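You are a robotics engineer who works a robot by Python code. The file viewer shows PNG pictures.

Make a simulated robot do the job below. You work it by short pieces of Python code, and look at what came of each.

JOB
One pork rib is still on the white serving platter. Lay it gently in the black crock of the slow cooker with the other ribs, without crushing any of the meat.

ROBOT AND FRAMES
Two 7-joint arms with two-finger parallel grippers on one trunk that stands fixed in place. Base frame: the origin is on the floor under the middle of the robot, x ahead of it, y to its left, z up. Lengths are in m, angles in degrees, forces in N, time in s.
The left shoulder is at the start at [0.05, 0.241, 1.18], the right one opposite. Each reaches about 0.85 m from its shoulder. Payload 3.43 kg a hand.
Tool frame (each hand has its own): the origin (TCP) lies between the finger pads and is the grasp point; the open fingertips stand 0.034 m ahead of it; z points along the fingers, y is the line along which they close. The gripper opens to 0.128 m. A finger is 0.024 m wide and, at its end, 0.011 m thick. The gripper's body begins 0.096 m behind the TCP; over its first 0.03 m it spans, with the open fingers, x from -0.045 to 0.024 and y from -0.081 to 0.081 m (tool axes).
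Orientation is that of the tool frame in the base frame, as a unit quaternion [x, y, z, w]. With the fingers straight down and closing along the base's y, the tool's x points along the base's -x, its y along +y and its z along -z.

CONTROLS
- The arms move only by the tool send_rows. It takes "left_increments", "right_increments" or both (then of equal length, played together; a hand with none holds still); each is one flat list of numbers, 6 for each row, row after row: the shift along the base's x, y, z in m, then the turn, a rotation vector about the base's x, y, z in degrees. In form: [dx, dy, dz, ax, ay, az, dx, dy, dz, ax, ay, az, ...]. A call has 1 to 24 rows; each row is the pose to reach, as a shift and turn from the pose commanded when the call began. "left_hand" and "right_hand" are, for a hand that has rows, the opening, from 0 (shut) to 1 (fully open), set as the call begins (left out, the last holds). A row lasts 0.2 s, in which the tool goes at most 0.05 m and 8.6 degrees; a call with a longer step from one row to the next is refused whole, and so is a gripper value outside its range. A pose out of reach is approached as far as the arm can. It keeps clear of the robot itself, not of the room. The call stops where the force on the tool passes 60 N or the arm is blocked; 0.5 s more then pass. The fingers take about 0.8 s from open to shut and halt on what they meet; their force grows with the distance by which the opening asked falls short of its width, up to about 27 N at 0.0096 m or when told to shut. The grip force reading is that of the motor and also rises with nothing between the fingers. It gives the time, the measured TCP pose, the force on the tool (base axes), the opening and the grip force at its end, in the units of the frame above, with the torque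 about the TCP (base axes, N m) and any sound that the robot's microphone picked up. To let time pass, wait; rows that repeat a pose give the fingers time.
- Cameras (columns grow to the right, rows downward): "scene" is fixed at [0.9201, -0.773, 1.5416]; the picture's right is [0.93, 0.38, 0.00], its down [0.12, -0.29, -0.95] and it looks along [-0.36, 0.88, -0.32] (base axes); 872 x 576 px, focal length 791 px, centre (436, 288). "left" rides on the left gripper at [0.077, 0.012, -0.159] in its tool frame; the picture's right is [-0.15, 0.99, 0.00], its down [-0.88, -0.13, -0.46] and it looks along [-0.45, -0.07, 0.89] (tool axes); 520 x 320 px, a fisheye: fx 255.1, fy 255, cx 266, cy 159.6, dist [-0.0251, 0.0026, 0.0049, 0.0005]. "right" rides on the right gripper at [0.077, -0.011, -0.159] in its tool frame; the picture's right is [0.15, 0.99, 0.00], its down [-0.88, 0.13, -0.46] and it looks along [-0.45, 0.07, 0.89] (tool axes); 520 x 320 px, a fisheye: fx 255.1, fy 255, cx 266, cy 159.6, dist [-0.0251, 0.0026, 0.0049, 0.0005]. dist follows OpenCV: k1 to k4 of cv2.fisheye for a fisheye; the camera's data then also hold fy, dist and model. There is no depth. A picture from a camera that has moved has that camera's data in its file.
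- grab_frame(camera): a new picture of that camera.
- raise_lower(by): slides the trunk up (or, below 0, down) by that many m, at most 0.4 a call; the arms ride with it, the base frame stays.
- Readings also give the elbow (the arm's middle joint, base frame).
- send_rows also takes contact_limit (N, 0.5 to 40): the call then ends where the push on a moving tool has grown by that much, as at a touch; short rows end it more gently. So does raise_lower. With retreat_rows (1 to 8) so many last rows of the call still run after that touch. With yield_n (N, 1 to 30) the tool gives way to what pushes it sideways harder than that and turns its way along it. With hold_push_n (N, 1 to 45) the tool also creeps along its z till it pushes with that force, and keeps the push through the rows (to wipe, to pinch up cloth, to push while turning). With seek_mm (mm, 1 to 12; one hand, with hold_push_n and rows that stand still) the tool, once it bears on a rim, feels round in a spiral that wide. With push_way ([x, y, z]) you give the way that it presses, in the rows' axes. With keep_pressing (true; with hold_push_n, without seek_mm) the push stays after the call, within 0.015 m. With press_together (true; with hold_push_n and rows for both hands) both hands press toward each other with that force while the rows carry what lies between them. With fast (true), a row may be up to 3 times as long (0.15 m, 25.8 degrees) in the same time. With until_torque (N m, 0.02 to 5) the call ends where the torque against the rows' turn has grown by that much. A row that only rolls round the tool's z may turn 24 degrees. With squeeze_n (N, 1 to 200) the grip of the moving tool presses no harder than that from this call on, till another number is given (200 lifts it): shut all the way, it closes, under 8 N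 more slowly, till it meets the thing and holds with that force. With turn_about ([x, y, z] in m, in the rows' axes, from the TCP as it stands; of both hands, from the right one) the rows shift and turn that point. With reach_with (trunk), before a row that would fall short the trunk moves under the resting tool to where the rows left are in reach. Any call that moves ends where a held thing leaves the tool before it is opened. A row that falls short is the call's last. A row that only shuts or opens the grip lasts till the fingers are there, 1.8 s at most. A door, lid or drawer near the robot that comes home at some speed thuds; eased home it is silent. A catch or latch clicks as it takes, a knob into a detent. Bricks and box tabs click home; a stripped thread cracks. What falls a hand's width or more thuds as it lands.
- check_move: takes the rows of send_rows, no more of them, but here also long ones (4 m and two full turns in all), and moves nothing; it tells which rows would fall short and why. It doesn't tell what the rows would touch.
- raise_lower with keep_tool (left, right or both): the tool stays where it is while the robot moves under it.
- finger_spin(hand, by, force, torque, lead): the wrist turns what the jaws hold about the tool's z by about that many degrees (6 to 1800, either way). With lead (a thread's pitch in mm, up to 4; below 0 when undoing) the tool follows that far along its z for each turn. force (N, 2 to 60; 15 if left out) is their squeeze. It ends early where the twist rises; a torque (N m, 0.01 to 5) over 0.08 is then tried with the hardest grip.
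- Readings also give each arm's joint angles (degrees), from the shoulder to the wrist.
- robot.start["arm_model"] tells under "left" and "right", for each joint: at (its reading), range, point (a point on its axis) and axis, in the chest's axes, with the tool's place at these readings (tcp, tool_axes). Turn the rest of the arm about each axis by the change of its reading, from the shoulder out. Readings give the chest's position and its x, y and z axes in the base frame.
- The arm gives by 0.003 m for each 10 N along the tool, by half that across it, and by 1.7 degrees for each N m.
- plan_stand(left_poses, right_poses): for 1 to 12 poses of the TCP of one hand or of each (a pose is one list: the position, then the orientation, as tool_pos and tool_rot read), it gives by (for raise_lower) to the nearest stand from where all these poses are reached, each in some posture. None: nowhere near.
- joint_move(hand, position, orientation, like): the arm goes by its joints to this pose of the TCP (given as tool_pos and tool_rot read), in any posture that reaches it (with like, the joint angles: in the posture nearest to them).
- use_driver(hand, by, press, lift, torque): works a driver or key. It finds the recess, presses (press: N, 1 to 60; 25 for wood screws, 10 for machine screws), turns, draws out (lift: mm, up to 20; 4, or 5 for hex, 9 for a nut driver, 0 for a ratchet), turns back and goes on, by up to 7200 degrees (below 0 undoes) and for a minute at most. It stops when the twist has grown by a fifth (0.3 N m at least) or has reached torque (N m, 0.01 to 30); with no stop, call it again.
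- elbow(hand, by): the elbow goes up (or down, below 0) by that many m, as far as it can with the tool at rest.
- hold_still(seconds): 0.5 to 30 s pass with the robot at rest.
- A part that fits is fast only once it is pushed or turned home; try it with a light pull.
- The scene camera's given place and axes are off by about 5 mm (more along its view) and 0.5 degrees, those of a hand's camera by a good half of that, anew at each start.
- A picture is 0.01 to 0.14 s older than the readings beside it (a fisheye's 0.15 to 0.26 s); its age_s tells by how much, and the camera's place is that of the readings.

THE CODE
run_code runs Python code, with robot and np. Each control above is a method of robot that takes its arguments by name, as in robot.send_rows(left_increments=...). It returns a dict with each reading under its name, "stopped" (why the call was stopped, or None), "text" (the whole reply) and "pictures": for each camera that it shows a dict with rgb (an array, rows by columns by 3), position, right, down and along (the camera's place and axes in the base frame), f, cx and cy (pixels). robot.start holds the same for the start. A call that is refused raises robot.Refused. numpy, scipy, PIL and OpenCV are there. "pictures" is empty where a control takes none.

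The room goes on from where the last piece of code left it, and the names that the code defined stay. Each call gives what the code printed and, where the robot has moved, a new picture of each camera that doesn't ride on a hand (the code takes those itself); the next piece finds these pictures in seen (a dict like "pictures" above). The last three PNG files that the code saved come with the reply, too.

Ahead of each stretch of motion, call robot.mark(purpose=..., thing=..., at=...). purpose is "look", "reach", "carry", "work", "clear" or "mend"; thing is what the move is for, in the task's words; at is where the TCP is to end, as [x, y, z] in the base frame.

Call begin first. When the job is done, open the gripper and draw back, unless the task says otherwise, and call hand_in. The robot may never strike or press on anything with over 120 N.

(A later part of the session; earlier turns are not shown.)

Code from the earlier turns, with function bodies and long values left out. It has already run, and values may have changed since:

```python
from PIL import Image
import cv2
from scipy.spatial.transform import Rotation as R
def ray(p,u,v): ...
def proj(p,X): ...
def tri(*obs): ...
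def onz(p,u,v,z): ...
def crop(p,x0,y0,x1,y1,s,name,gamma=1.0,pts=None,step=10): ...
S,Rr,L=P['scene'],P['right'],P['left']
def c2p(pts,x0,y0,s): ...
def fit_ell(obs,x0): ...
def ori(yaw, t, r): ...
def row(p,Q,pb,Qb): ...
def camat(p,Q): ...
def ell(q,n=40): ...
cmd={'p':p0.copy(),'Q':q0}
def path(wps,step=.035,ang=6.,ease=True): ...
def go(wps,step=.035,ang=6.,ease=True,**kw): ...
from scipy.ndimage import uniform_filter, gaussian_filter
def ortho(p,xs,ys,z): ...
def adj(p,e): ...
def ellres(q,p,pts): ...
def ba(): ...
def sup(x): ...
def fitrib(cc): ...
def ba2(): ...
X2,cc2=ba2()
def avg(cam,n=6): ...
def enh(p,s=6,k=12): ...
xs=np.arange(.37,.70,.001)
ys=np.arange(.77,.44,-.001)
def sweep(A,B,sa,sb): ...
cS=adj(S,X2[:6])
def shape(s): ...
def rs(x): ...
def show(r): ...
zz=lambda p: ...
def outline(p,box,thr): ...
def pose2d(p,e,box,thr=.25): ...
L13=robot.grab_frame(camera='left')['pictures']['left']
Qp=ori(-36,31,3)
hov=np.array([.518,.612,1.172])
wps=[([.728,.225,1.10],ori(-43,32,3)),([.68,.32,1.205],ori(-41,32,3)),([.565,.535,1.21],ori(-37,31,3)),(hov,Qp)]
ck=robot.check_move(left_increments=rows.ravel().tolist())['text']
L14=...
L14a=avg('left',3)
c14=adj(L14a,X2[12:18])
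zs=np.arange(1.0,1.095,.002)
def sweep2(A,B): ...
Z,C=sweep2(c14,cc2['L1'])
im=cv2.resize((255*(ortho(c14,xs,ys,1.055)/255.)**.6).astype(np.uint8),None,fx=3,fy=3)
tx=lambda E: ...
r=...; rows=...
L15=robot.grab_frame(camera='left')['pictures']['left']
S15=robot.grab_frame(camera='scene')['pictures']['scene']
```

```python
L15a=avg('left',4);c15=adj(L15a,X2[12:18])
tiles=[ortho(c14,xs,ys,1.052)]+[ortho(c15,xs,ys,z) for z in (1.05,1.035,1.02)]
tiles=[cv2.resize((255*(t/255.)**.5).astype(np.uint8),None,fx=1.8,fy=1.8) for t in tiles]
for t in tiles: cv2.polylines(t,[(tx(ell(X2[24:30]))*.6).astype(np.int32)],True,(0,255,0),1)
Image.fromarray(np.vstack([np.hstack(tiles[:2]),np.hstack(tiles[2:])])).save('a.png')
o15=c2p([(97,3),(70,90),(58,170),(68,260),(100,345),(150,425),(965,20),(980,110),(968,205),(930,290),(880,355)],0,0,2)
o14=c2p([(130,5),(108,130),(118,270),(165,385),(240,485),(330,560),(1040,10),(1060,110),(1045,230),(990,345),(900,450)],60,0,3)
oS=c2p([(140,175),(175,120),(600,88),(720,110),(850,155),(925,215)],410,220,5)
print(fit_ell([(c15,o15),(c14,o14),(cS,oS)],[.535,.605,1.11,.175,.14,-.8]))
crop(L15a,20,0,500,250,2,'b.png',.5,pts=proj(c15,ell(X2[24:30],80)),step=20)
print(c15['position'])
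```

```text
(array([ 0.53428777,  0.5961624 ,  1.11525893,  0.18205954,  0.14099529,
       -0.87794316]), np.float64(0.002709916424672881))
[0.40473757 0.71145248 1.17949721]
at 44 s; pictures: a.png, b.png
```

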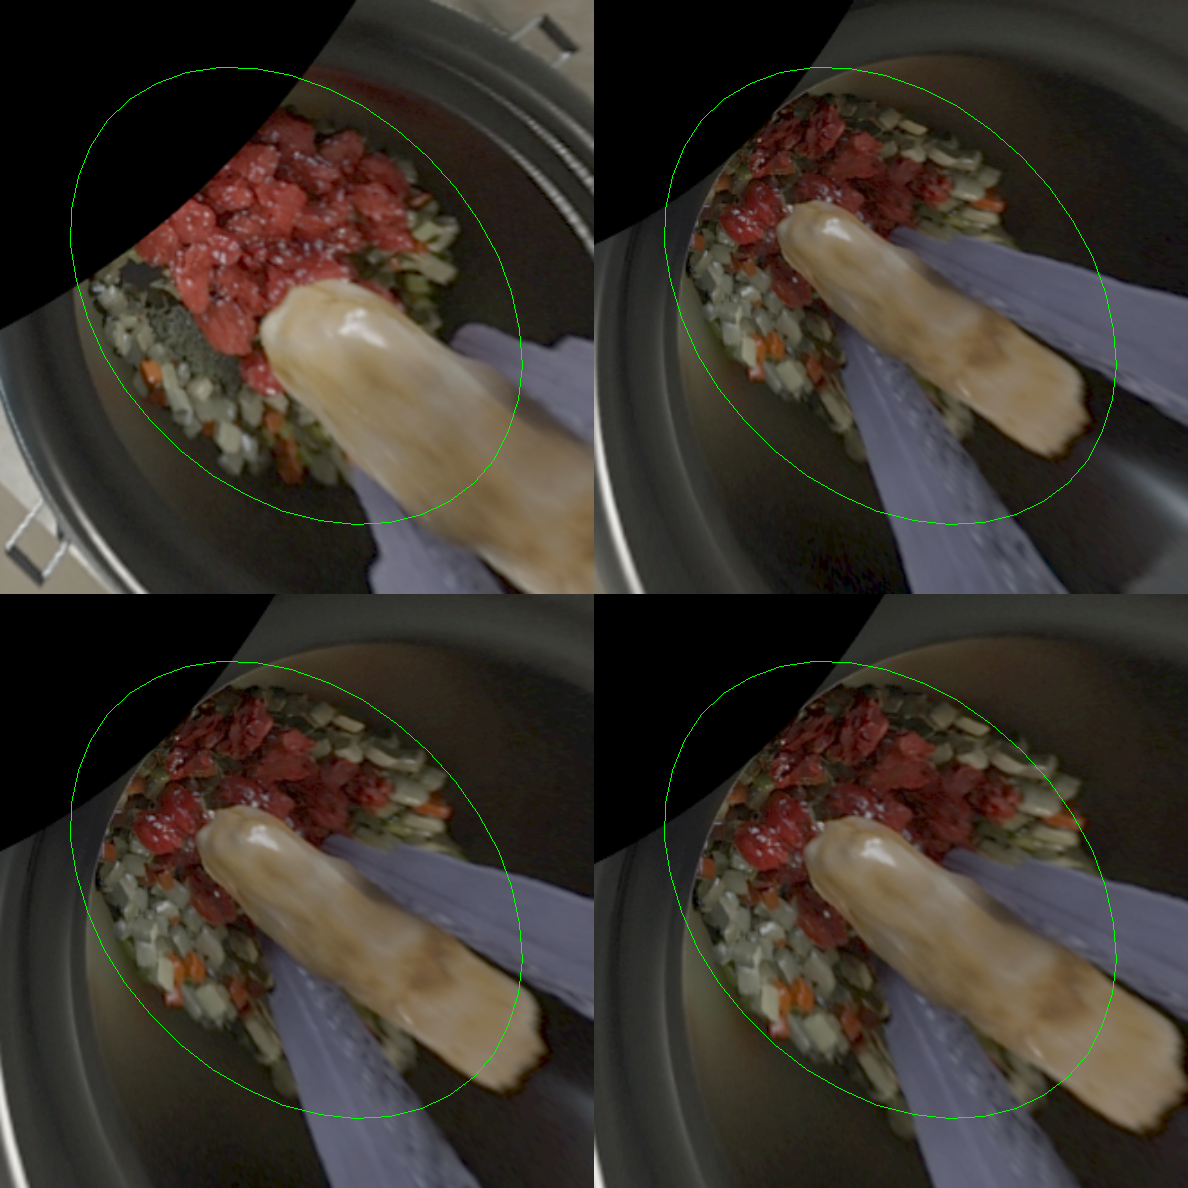

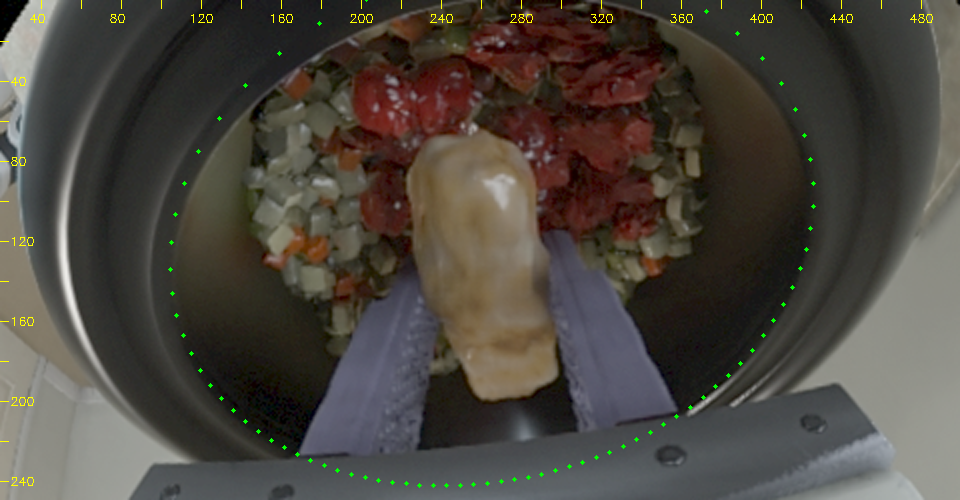

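```python
robot.mark(purpose='carry',thing='pork rib',at=[.523,.613,1.052])
n=18;rows=np.outer(np.arange(1,n+1)/n,[.006,-.005,-.027,0,0,-4])
r=robot.send_rows(left_increments=rows.ravel().tolist(),contact_limit=2);show(r)
if r['stopped']: cmd['p']=np.array(r['left_tool_pos']);cmd['Q']=R.from_quat(r['left_tool_rot'])
else: cmd['p']=cmd['p']+rows[-1,:3];cmd['Q']=R.from_rotvec(rows[-1,3:],degrees=True)*cmd['Q']
L16=robot.grab_frame(camera='left')['pictures']['left'];S16=robot.grab_frame(camera='scene')['pictures']['scene']
Image.fromarray(np.clip(np.hstack([zz(L15),zz(L16)])*1.8,0,255).astype(np.uint8)).save('a.png')
crop(L16,0,0,520,320,2,'b.png',.6,step=20)
crop(S16,410,140,630,330,4,'c.png',.7)
```

```text
clock: 46.1
left_tool_pos: [0.5172, 0.6155, 1.0685]
left_tool_rot: [0.317, 0.91, -0.063, 0.259]
left_wrist_force: [-1.2, 0.4, -0.6]
left_moment: [0.0, -0.03, -0.03]
left_grip_width: 0.0417
left_finger_force: 10.3
left_joint angles: [116.9, 30.0, 113.0, 44.1, 77.8, 89.6, 73.1]
left_elbow: [0.287, 0.4124, 1.2897]
stopped in row 9 (left hand): the force on the tool changed by as much as was asked; the commanded pose now lies on the row's line, as far along as the tool got
at 47 s; pictures: scene, a.png, b.png, c.png
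```

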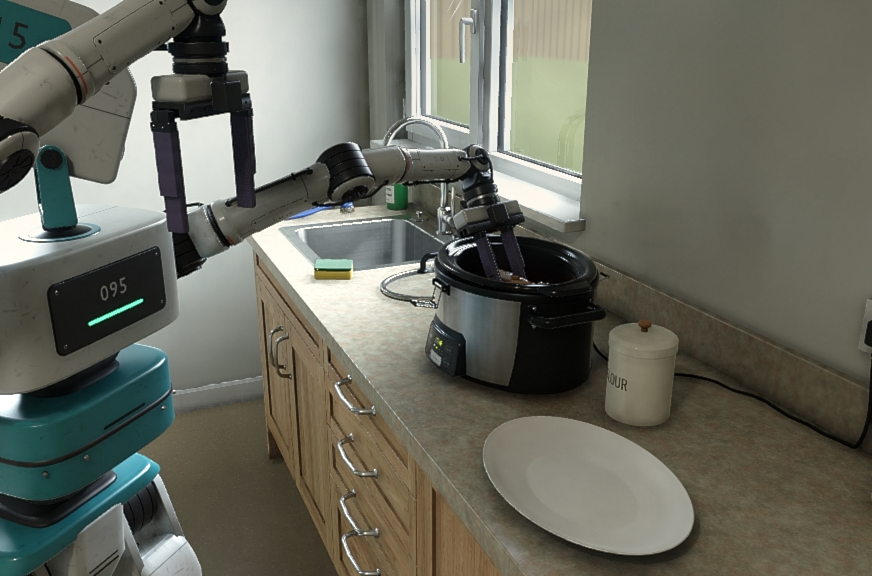

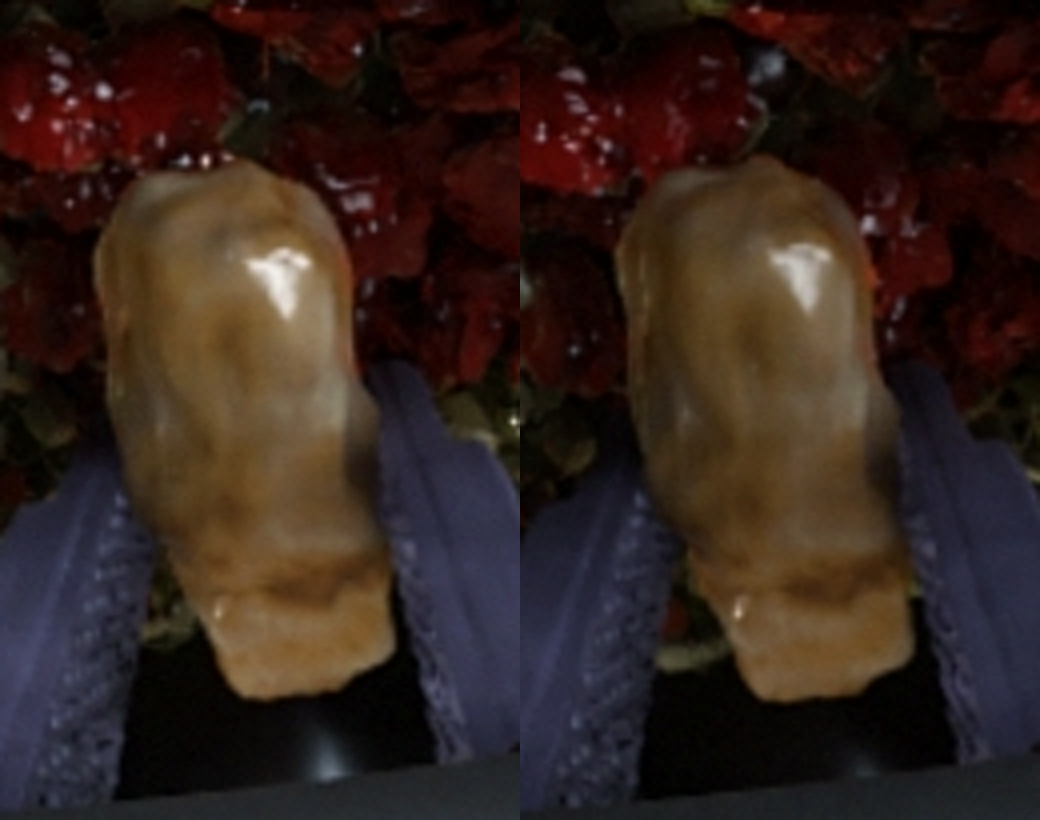

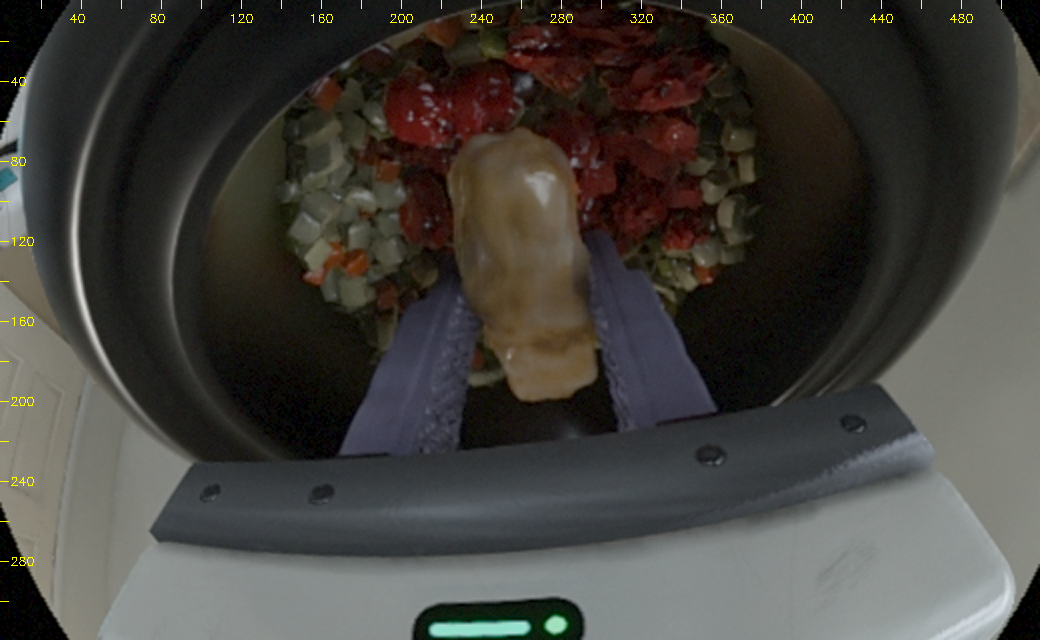

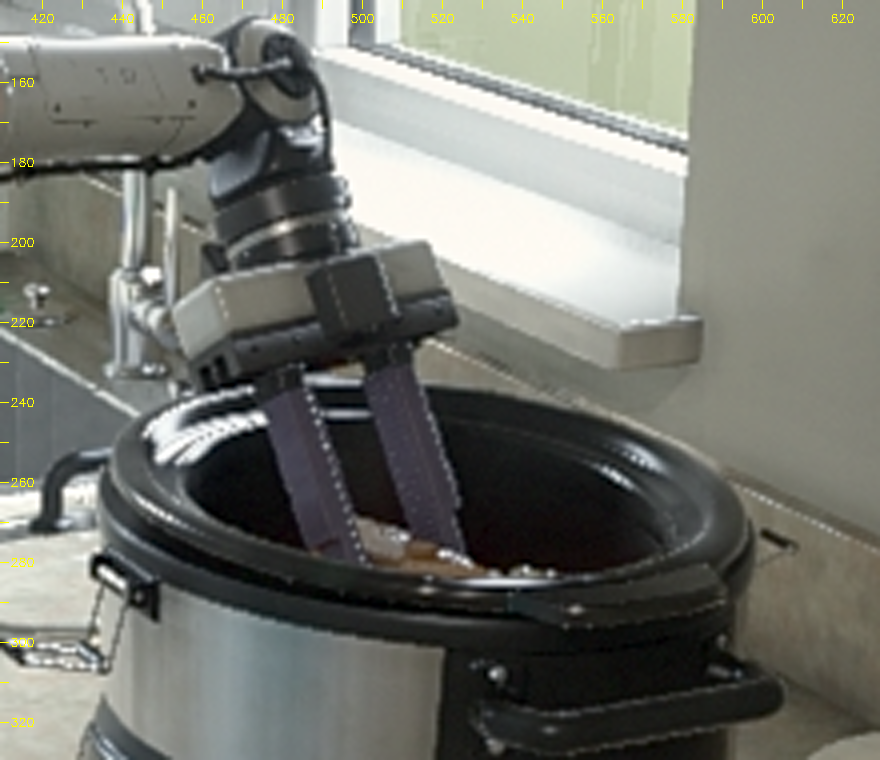

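```python
h=robot.hold_still(seconds=.6);show(h)
```

```text
clock: 51.2
left_tool_pos: [0.5174, 0.6154, 1.0682]
left_tool_rot: [0.317, 0.911, -0.062, 0.258]
left_wrist_force: [0.3, 0.0, -0.6]
left_mean force: [-0.37, -0.03, -1.25]
left_moment: [0.01, -0.01, -0.01]
left_grip_width: 0.0417
left_finger_force: 9.9
left_joint angles: [116.8, 30.0, 113.0, 44.1, 77.8, 89.6, 73.1]
left_elbow: [0.287, 0.4124, 1.2897]
at 51 s; pictures: scene
```

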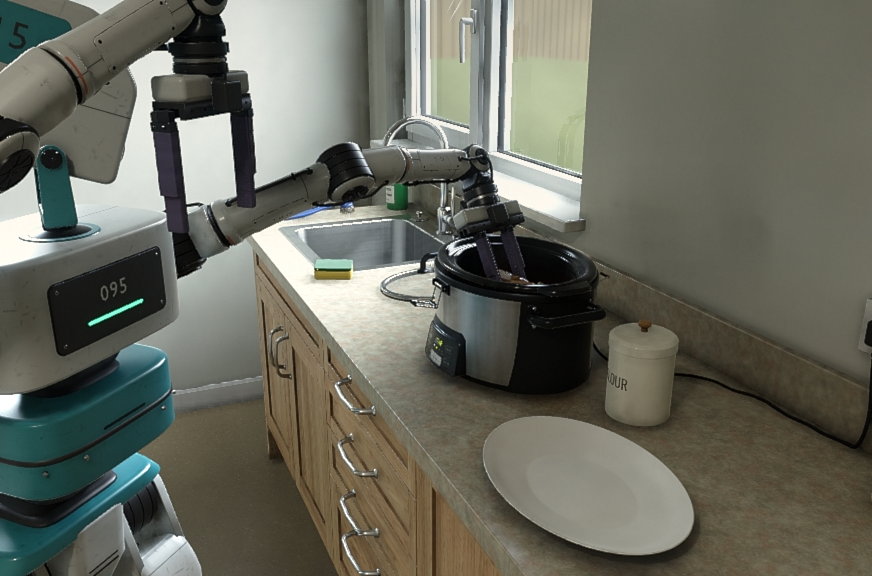

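```python
robot.mark(purpose='carry',thing='pork rib',at=[.517,.615,1.056])
n=10;rows=np.outer(np.arange(1,n+1)/n,[0,0,-.013,0,0,0])
r=robot.send_rows(left_increments=rows.ravel().tolist(),contact_limit=2.5);show(r)
cmd['p']=np.array(r['left_tool_pos']);cmd['Q']=R.from_quat(r['left_tool_rot'])
L17=robot.grab_frame(camera='left')['pictures']['left'];S17=robot.grab_frame(camera='scene')['pictures']['scene']
Image.fromarray(np.clip(np.hstack([zz(L16),zz(L17)])*1.8,0,255).astype(np.uint8)).save('a.png')
crop(L17,0,0,520,320,2,'b.png',.6,step=20)
crop(S17,410,140,630,330,4,'c.png',.7)
```

```text
clock: 53.1
left_tool_pos: [0.5181, 0.6163, 1.066]
left_tool_rot: [0.317, 0.91, -0.063, 0.259]
left_wrist_force: [-0.2, 0.1, 0.3]
left_moment: [-0.02, -0.03, 0.06]
left_grip_width: 0.0417
left_finger_force: 10.8
left_joint angles: [116.7, 30.1, 113.1, 44.4, 78.0, 89.4, 72.7]
left_elbow: [0.2831, 0.4116, 1.2894]
stopped in row 5 (left hand): the force on the tool changed by as much as was asked; the commanded pose now lies on the row's line, as far along as the tool got
at 54 s; pictures: scene, a.png, b.png, c.png
```

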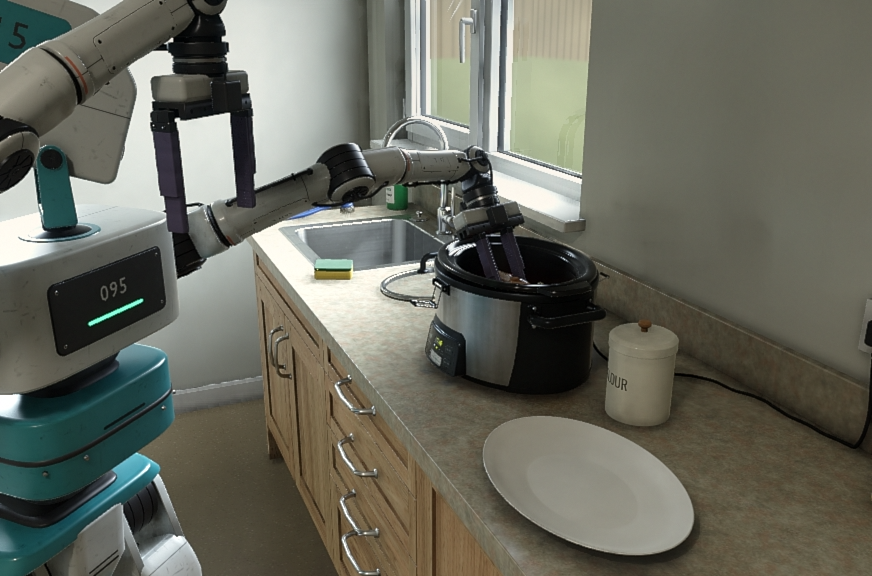

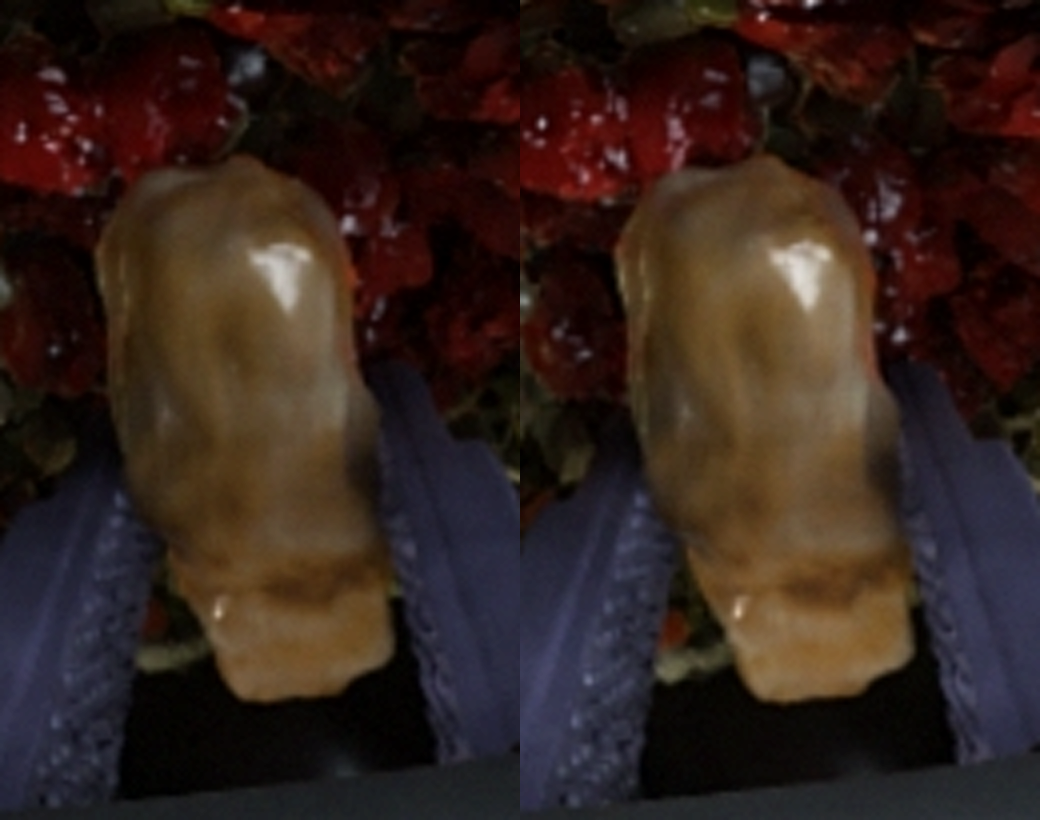

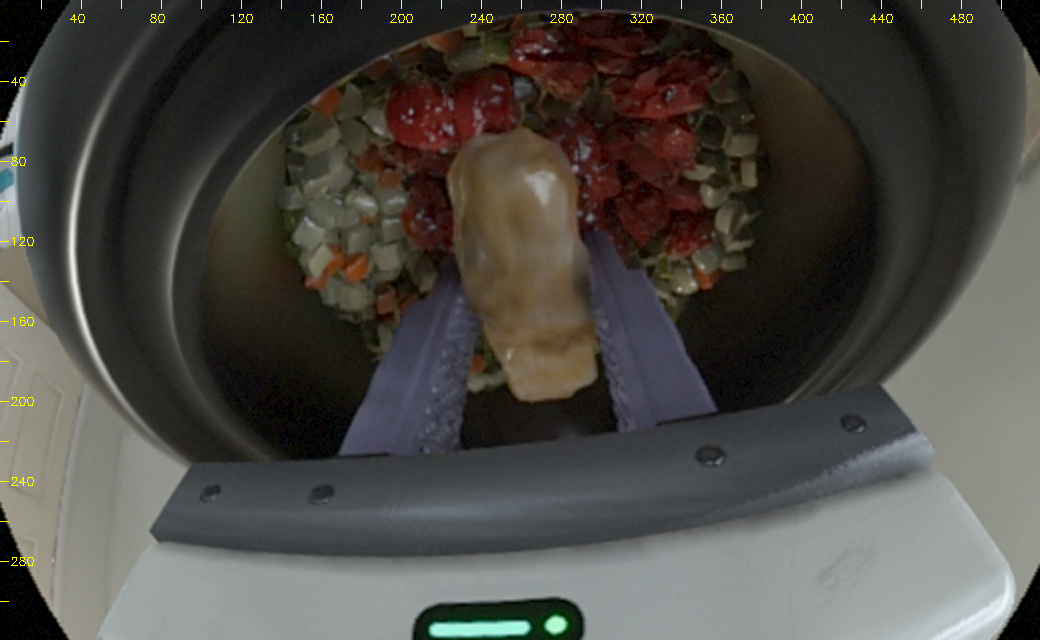

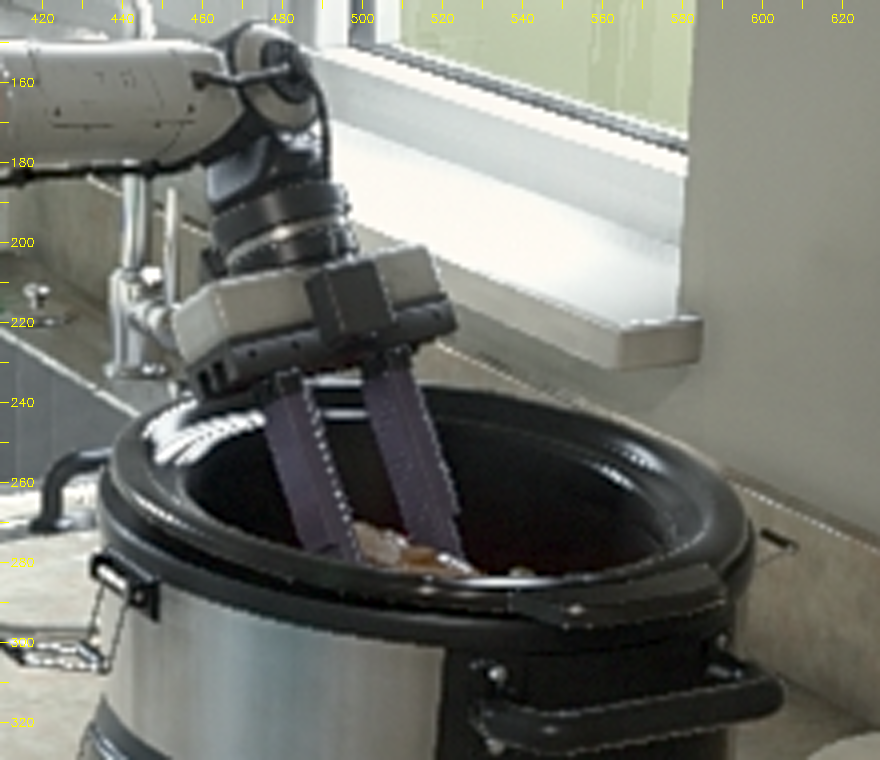

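```python
end=[.43,.56,1.28]
wps=[(cmd['p']+[-.008,.005,.06],cmd['Q']),([.49,.605,1.19],ori(-33,26,3)),(end,ori(-20,12,2))]
rows=path(wps,step=.028)
ck=robot.check_move(left_increments=rows.ravel().tolist())['text'];print(len(rows),ck)
if 'every row' in ck:
    robot.mark(purpose='clear',thing='pork rib',at=end)
    r=robot.send_rows(left_increments=[0]*6,left_hand=.5);show(r)
    L18=robot.grab_frame(camera='left')['pictures']['left'];crop(L18,0,0,520,320,2,'a.png',.6,step=20)
    if not r['stopped'] and r['left_grip_width']>.058:
        r=go(wps,step=.028)
        L19=robot.grab_frame(camera='left')['pictures']['left'];crop(L19,0,0,520,320,2,'b.png',.6,step=20)
```

```text
12 every row is in reach
clock: 58.5
left_tool_pos: [0.5184, 0.6164, 1.0656]
left_tool_rot: [0.317, 0.911, -0.062, 0.258]
left_wrist_force: [0.2, 0.2, -0.7]
left_mean force: [0.3, -0.03, -0.33]
left_moment: [0.02, 0.02, 0.0]
left_grip_width: 0.0641
left_finger_force: 0.0
left_joint angles: [116.6, 30.1, 113.1, 44.3, 78.0, 89.4, 72.8]
left_elbow: [0.2836, 0.4119, 1.2868]
clock: 62.1
left_tool_pos: [0.4308, 0.5598, 1.2805]
left_tool_rot: [0.177, 0.978, -0.001, 0.107]
left_wrist_force: [-0.4, 0.2, -0.7]
left_moment: [0.02, 0.04, 0.01]
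left_grip_width: 0.0641
left_finger_force: 0.0
left_joint angles: [134.8, 11.1, 89.5, 48.7, 62.3, 108.0, 96.0]
left_elbow: [0.2617, 0.317, 1.39]
left joints allow a turn about the tool's z of: [290.0, -70.0]
trunk travel left (down, up): [-0.351, 0.05]
chest position: [0.0005, -0.0005, 1.1792]
chest axes: [[1.0, 0.0, -0.0001], [0.0, 1.0, 0.0], [0.0001, 0.0, 1.0]]
at 62 s; pictures: scene, a.png, b.png
```

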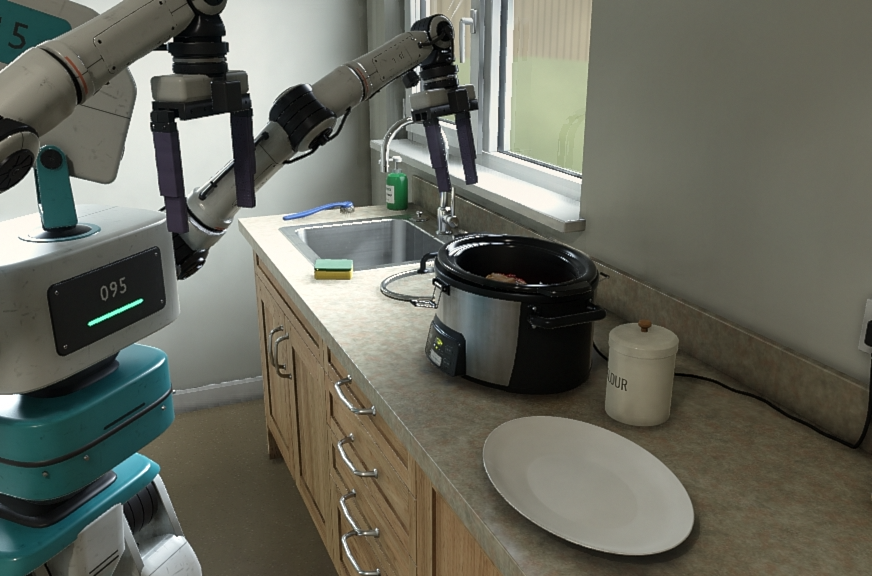

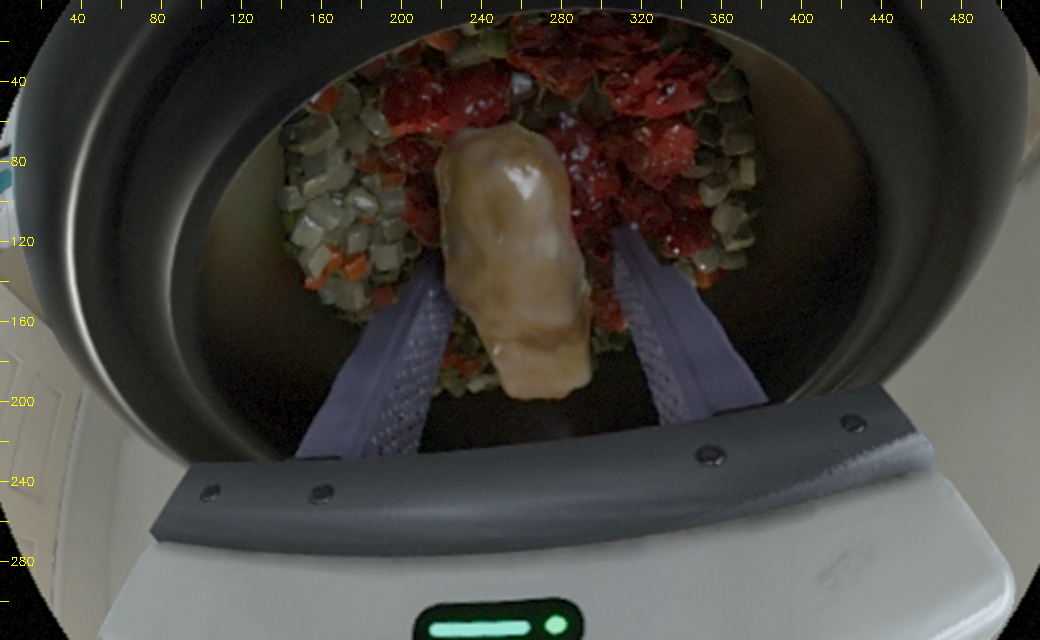

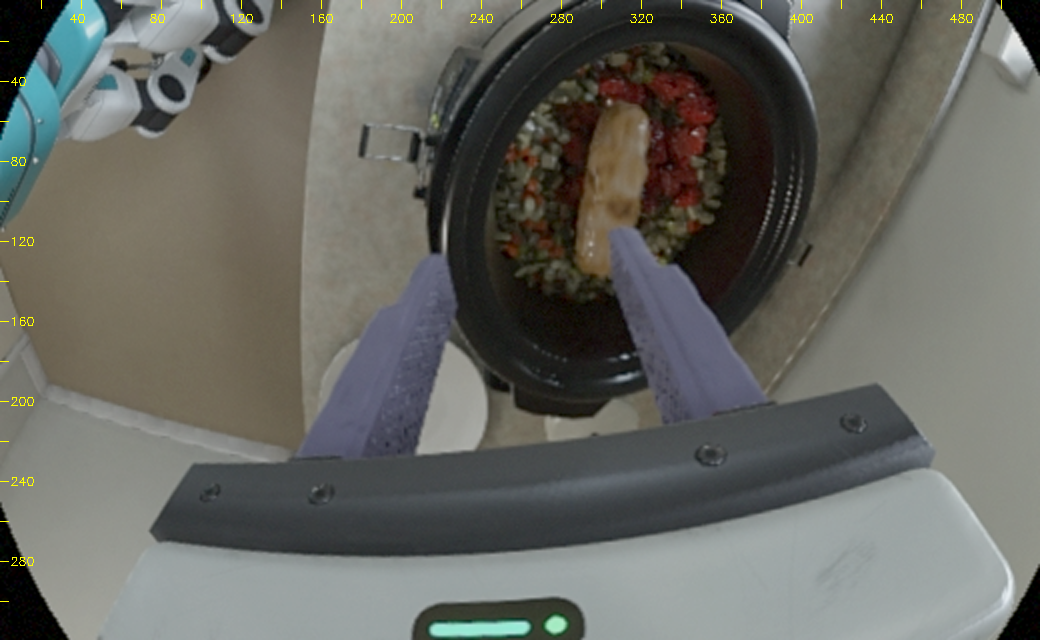

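```python
Sf=robot.grab_frame(camera='scene')['pictures']['scene'];Lf=robot.grab_frame(camera='left')['pictures']['left'];Rf=robot.grab_frame(camera='right')['pictures']['right']
d=np.abs(gaussian_filter(Sf['rgb'].astype(float)-S['rgb'],(1,1,0)))
Image.fromarray(np.clip(d*4,0,255).astype(np.uint8)).save('a.png')
crop(Lf,200,0,420,215,4,'b.png',.7);crop(Rf,380,120,520,280,5,'c.png',.7)
```

```text
at 67 s; pictures: a.png, b.png, c.png
```

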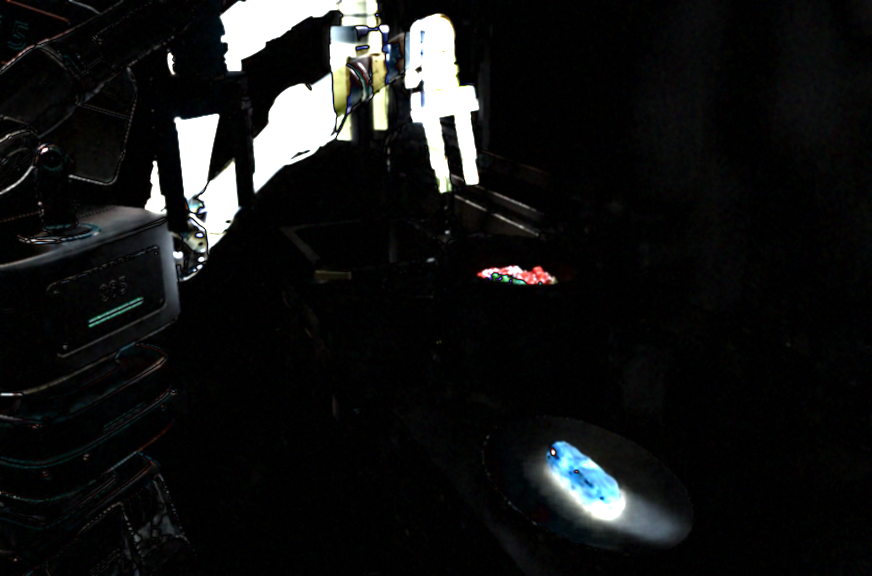

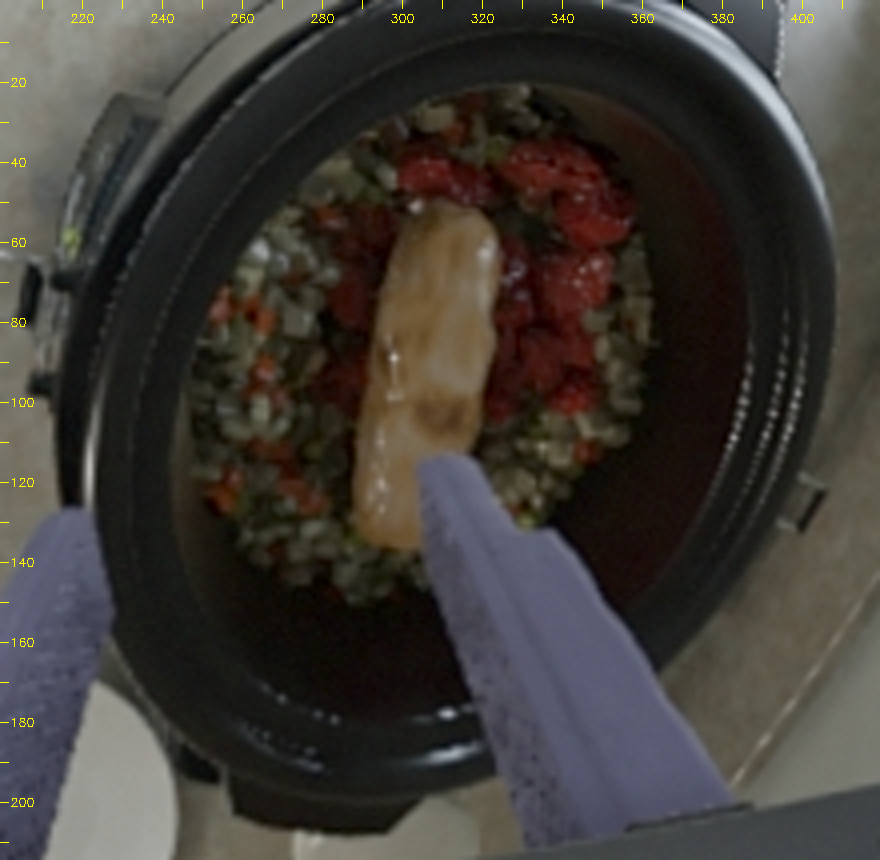

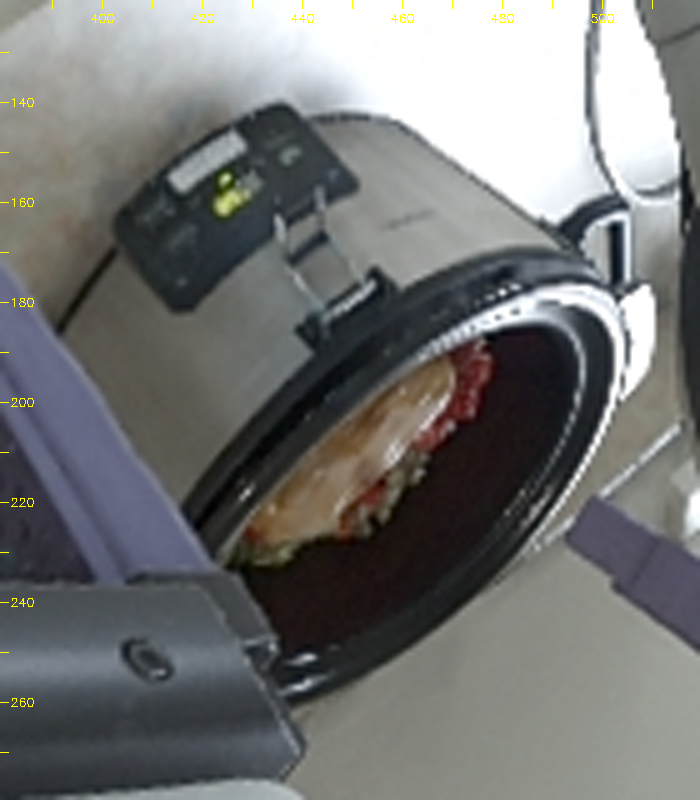

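Request:
hand_in()

```text
Handed in.
```

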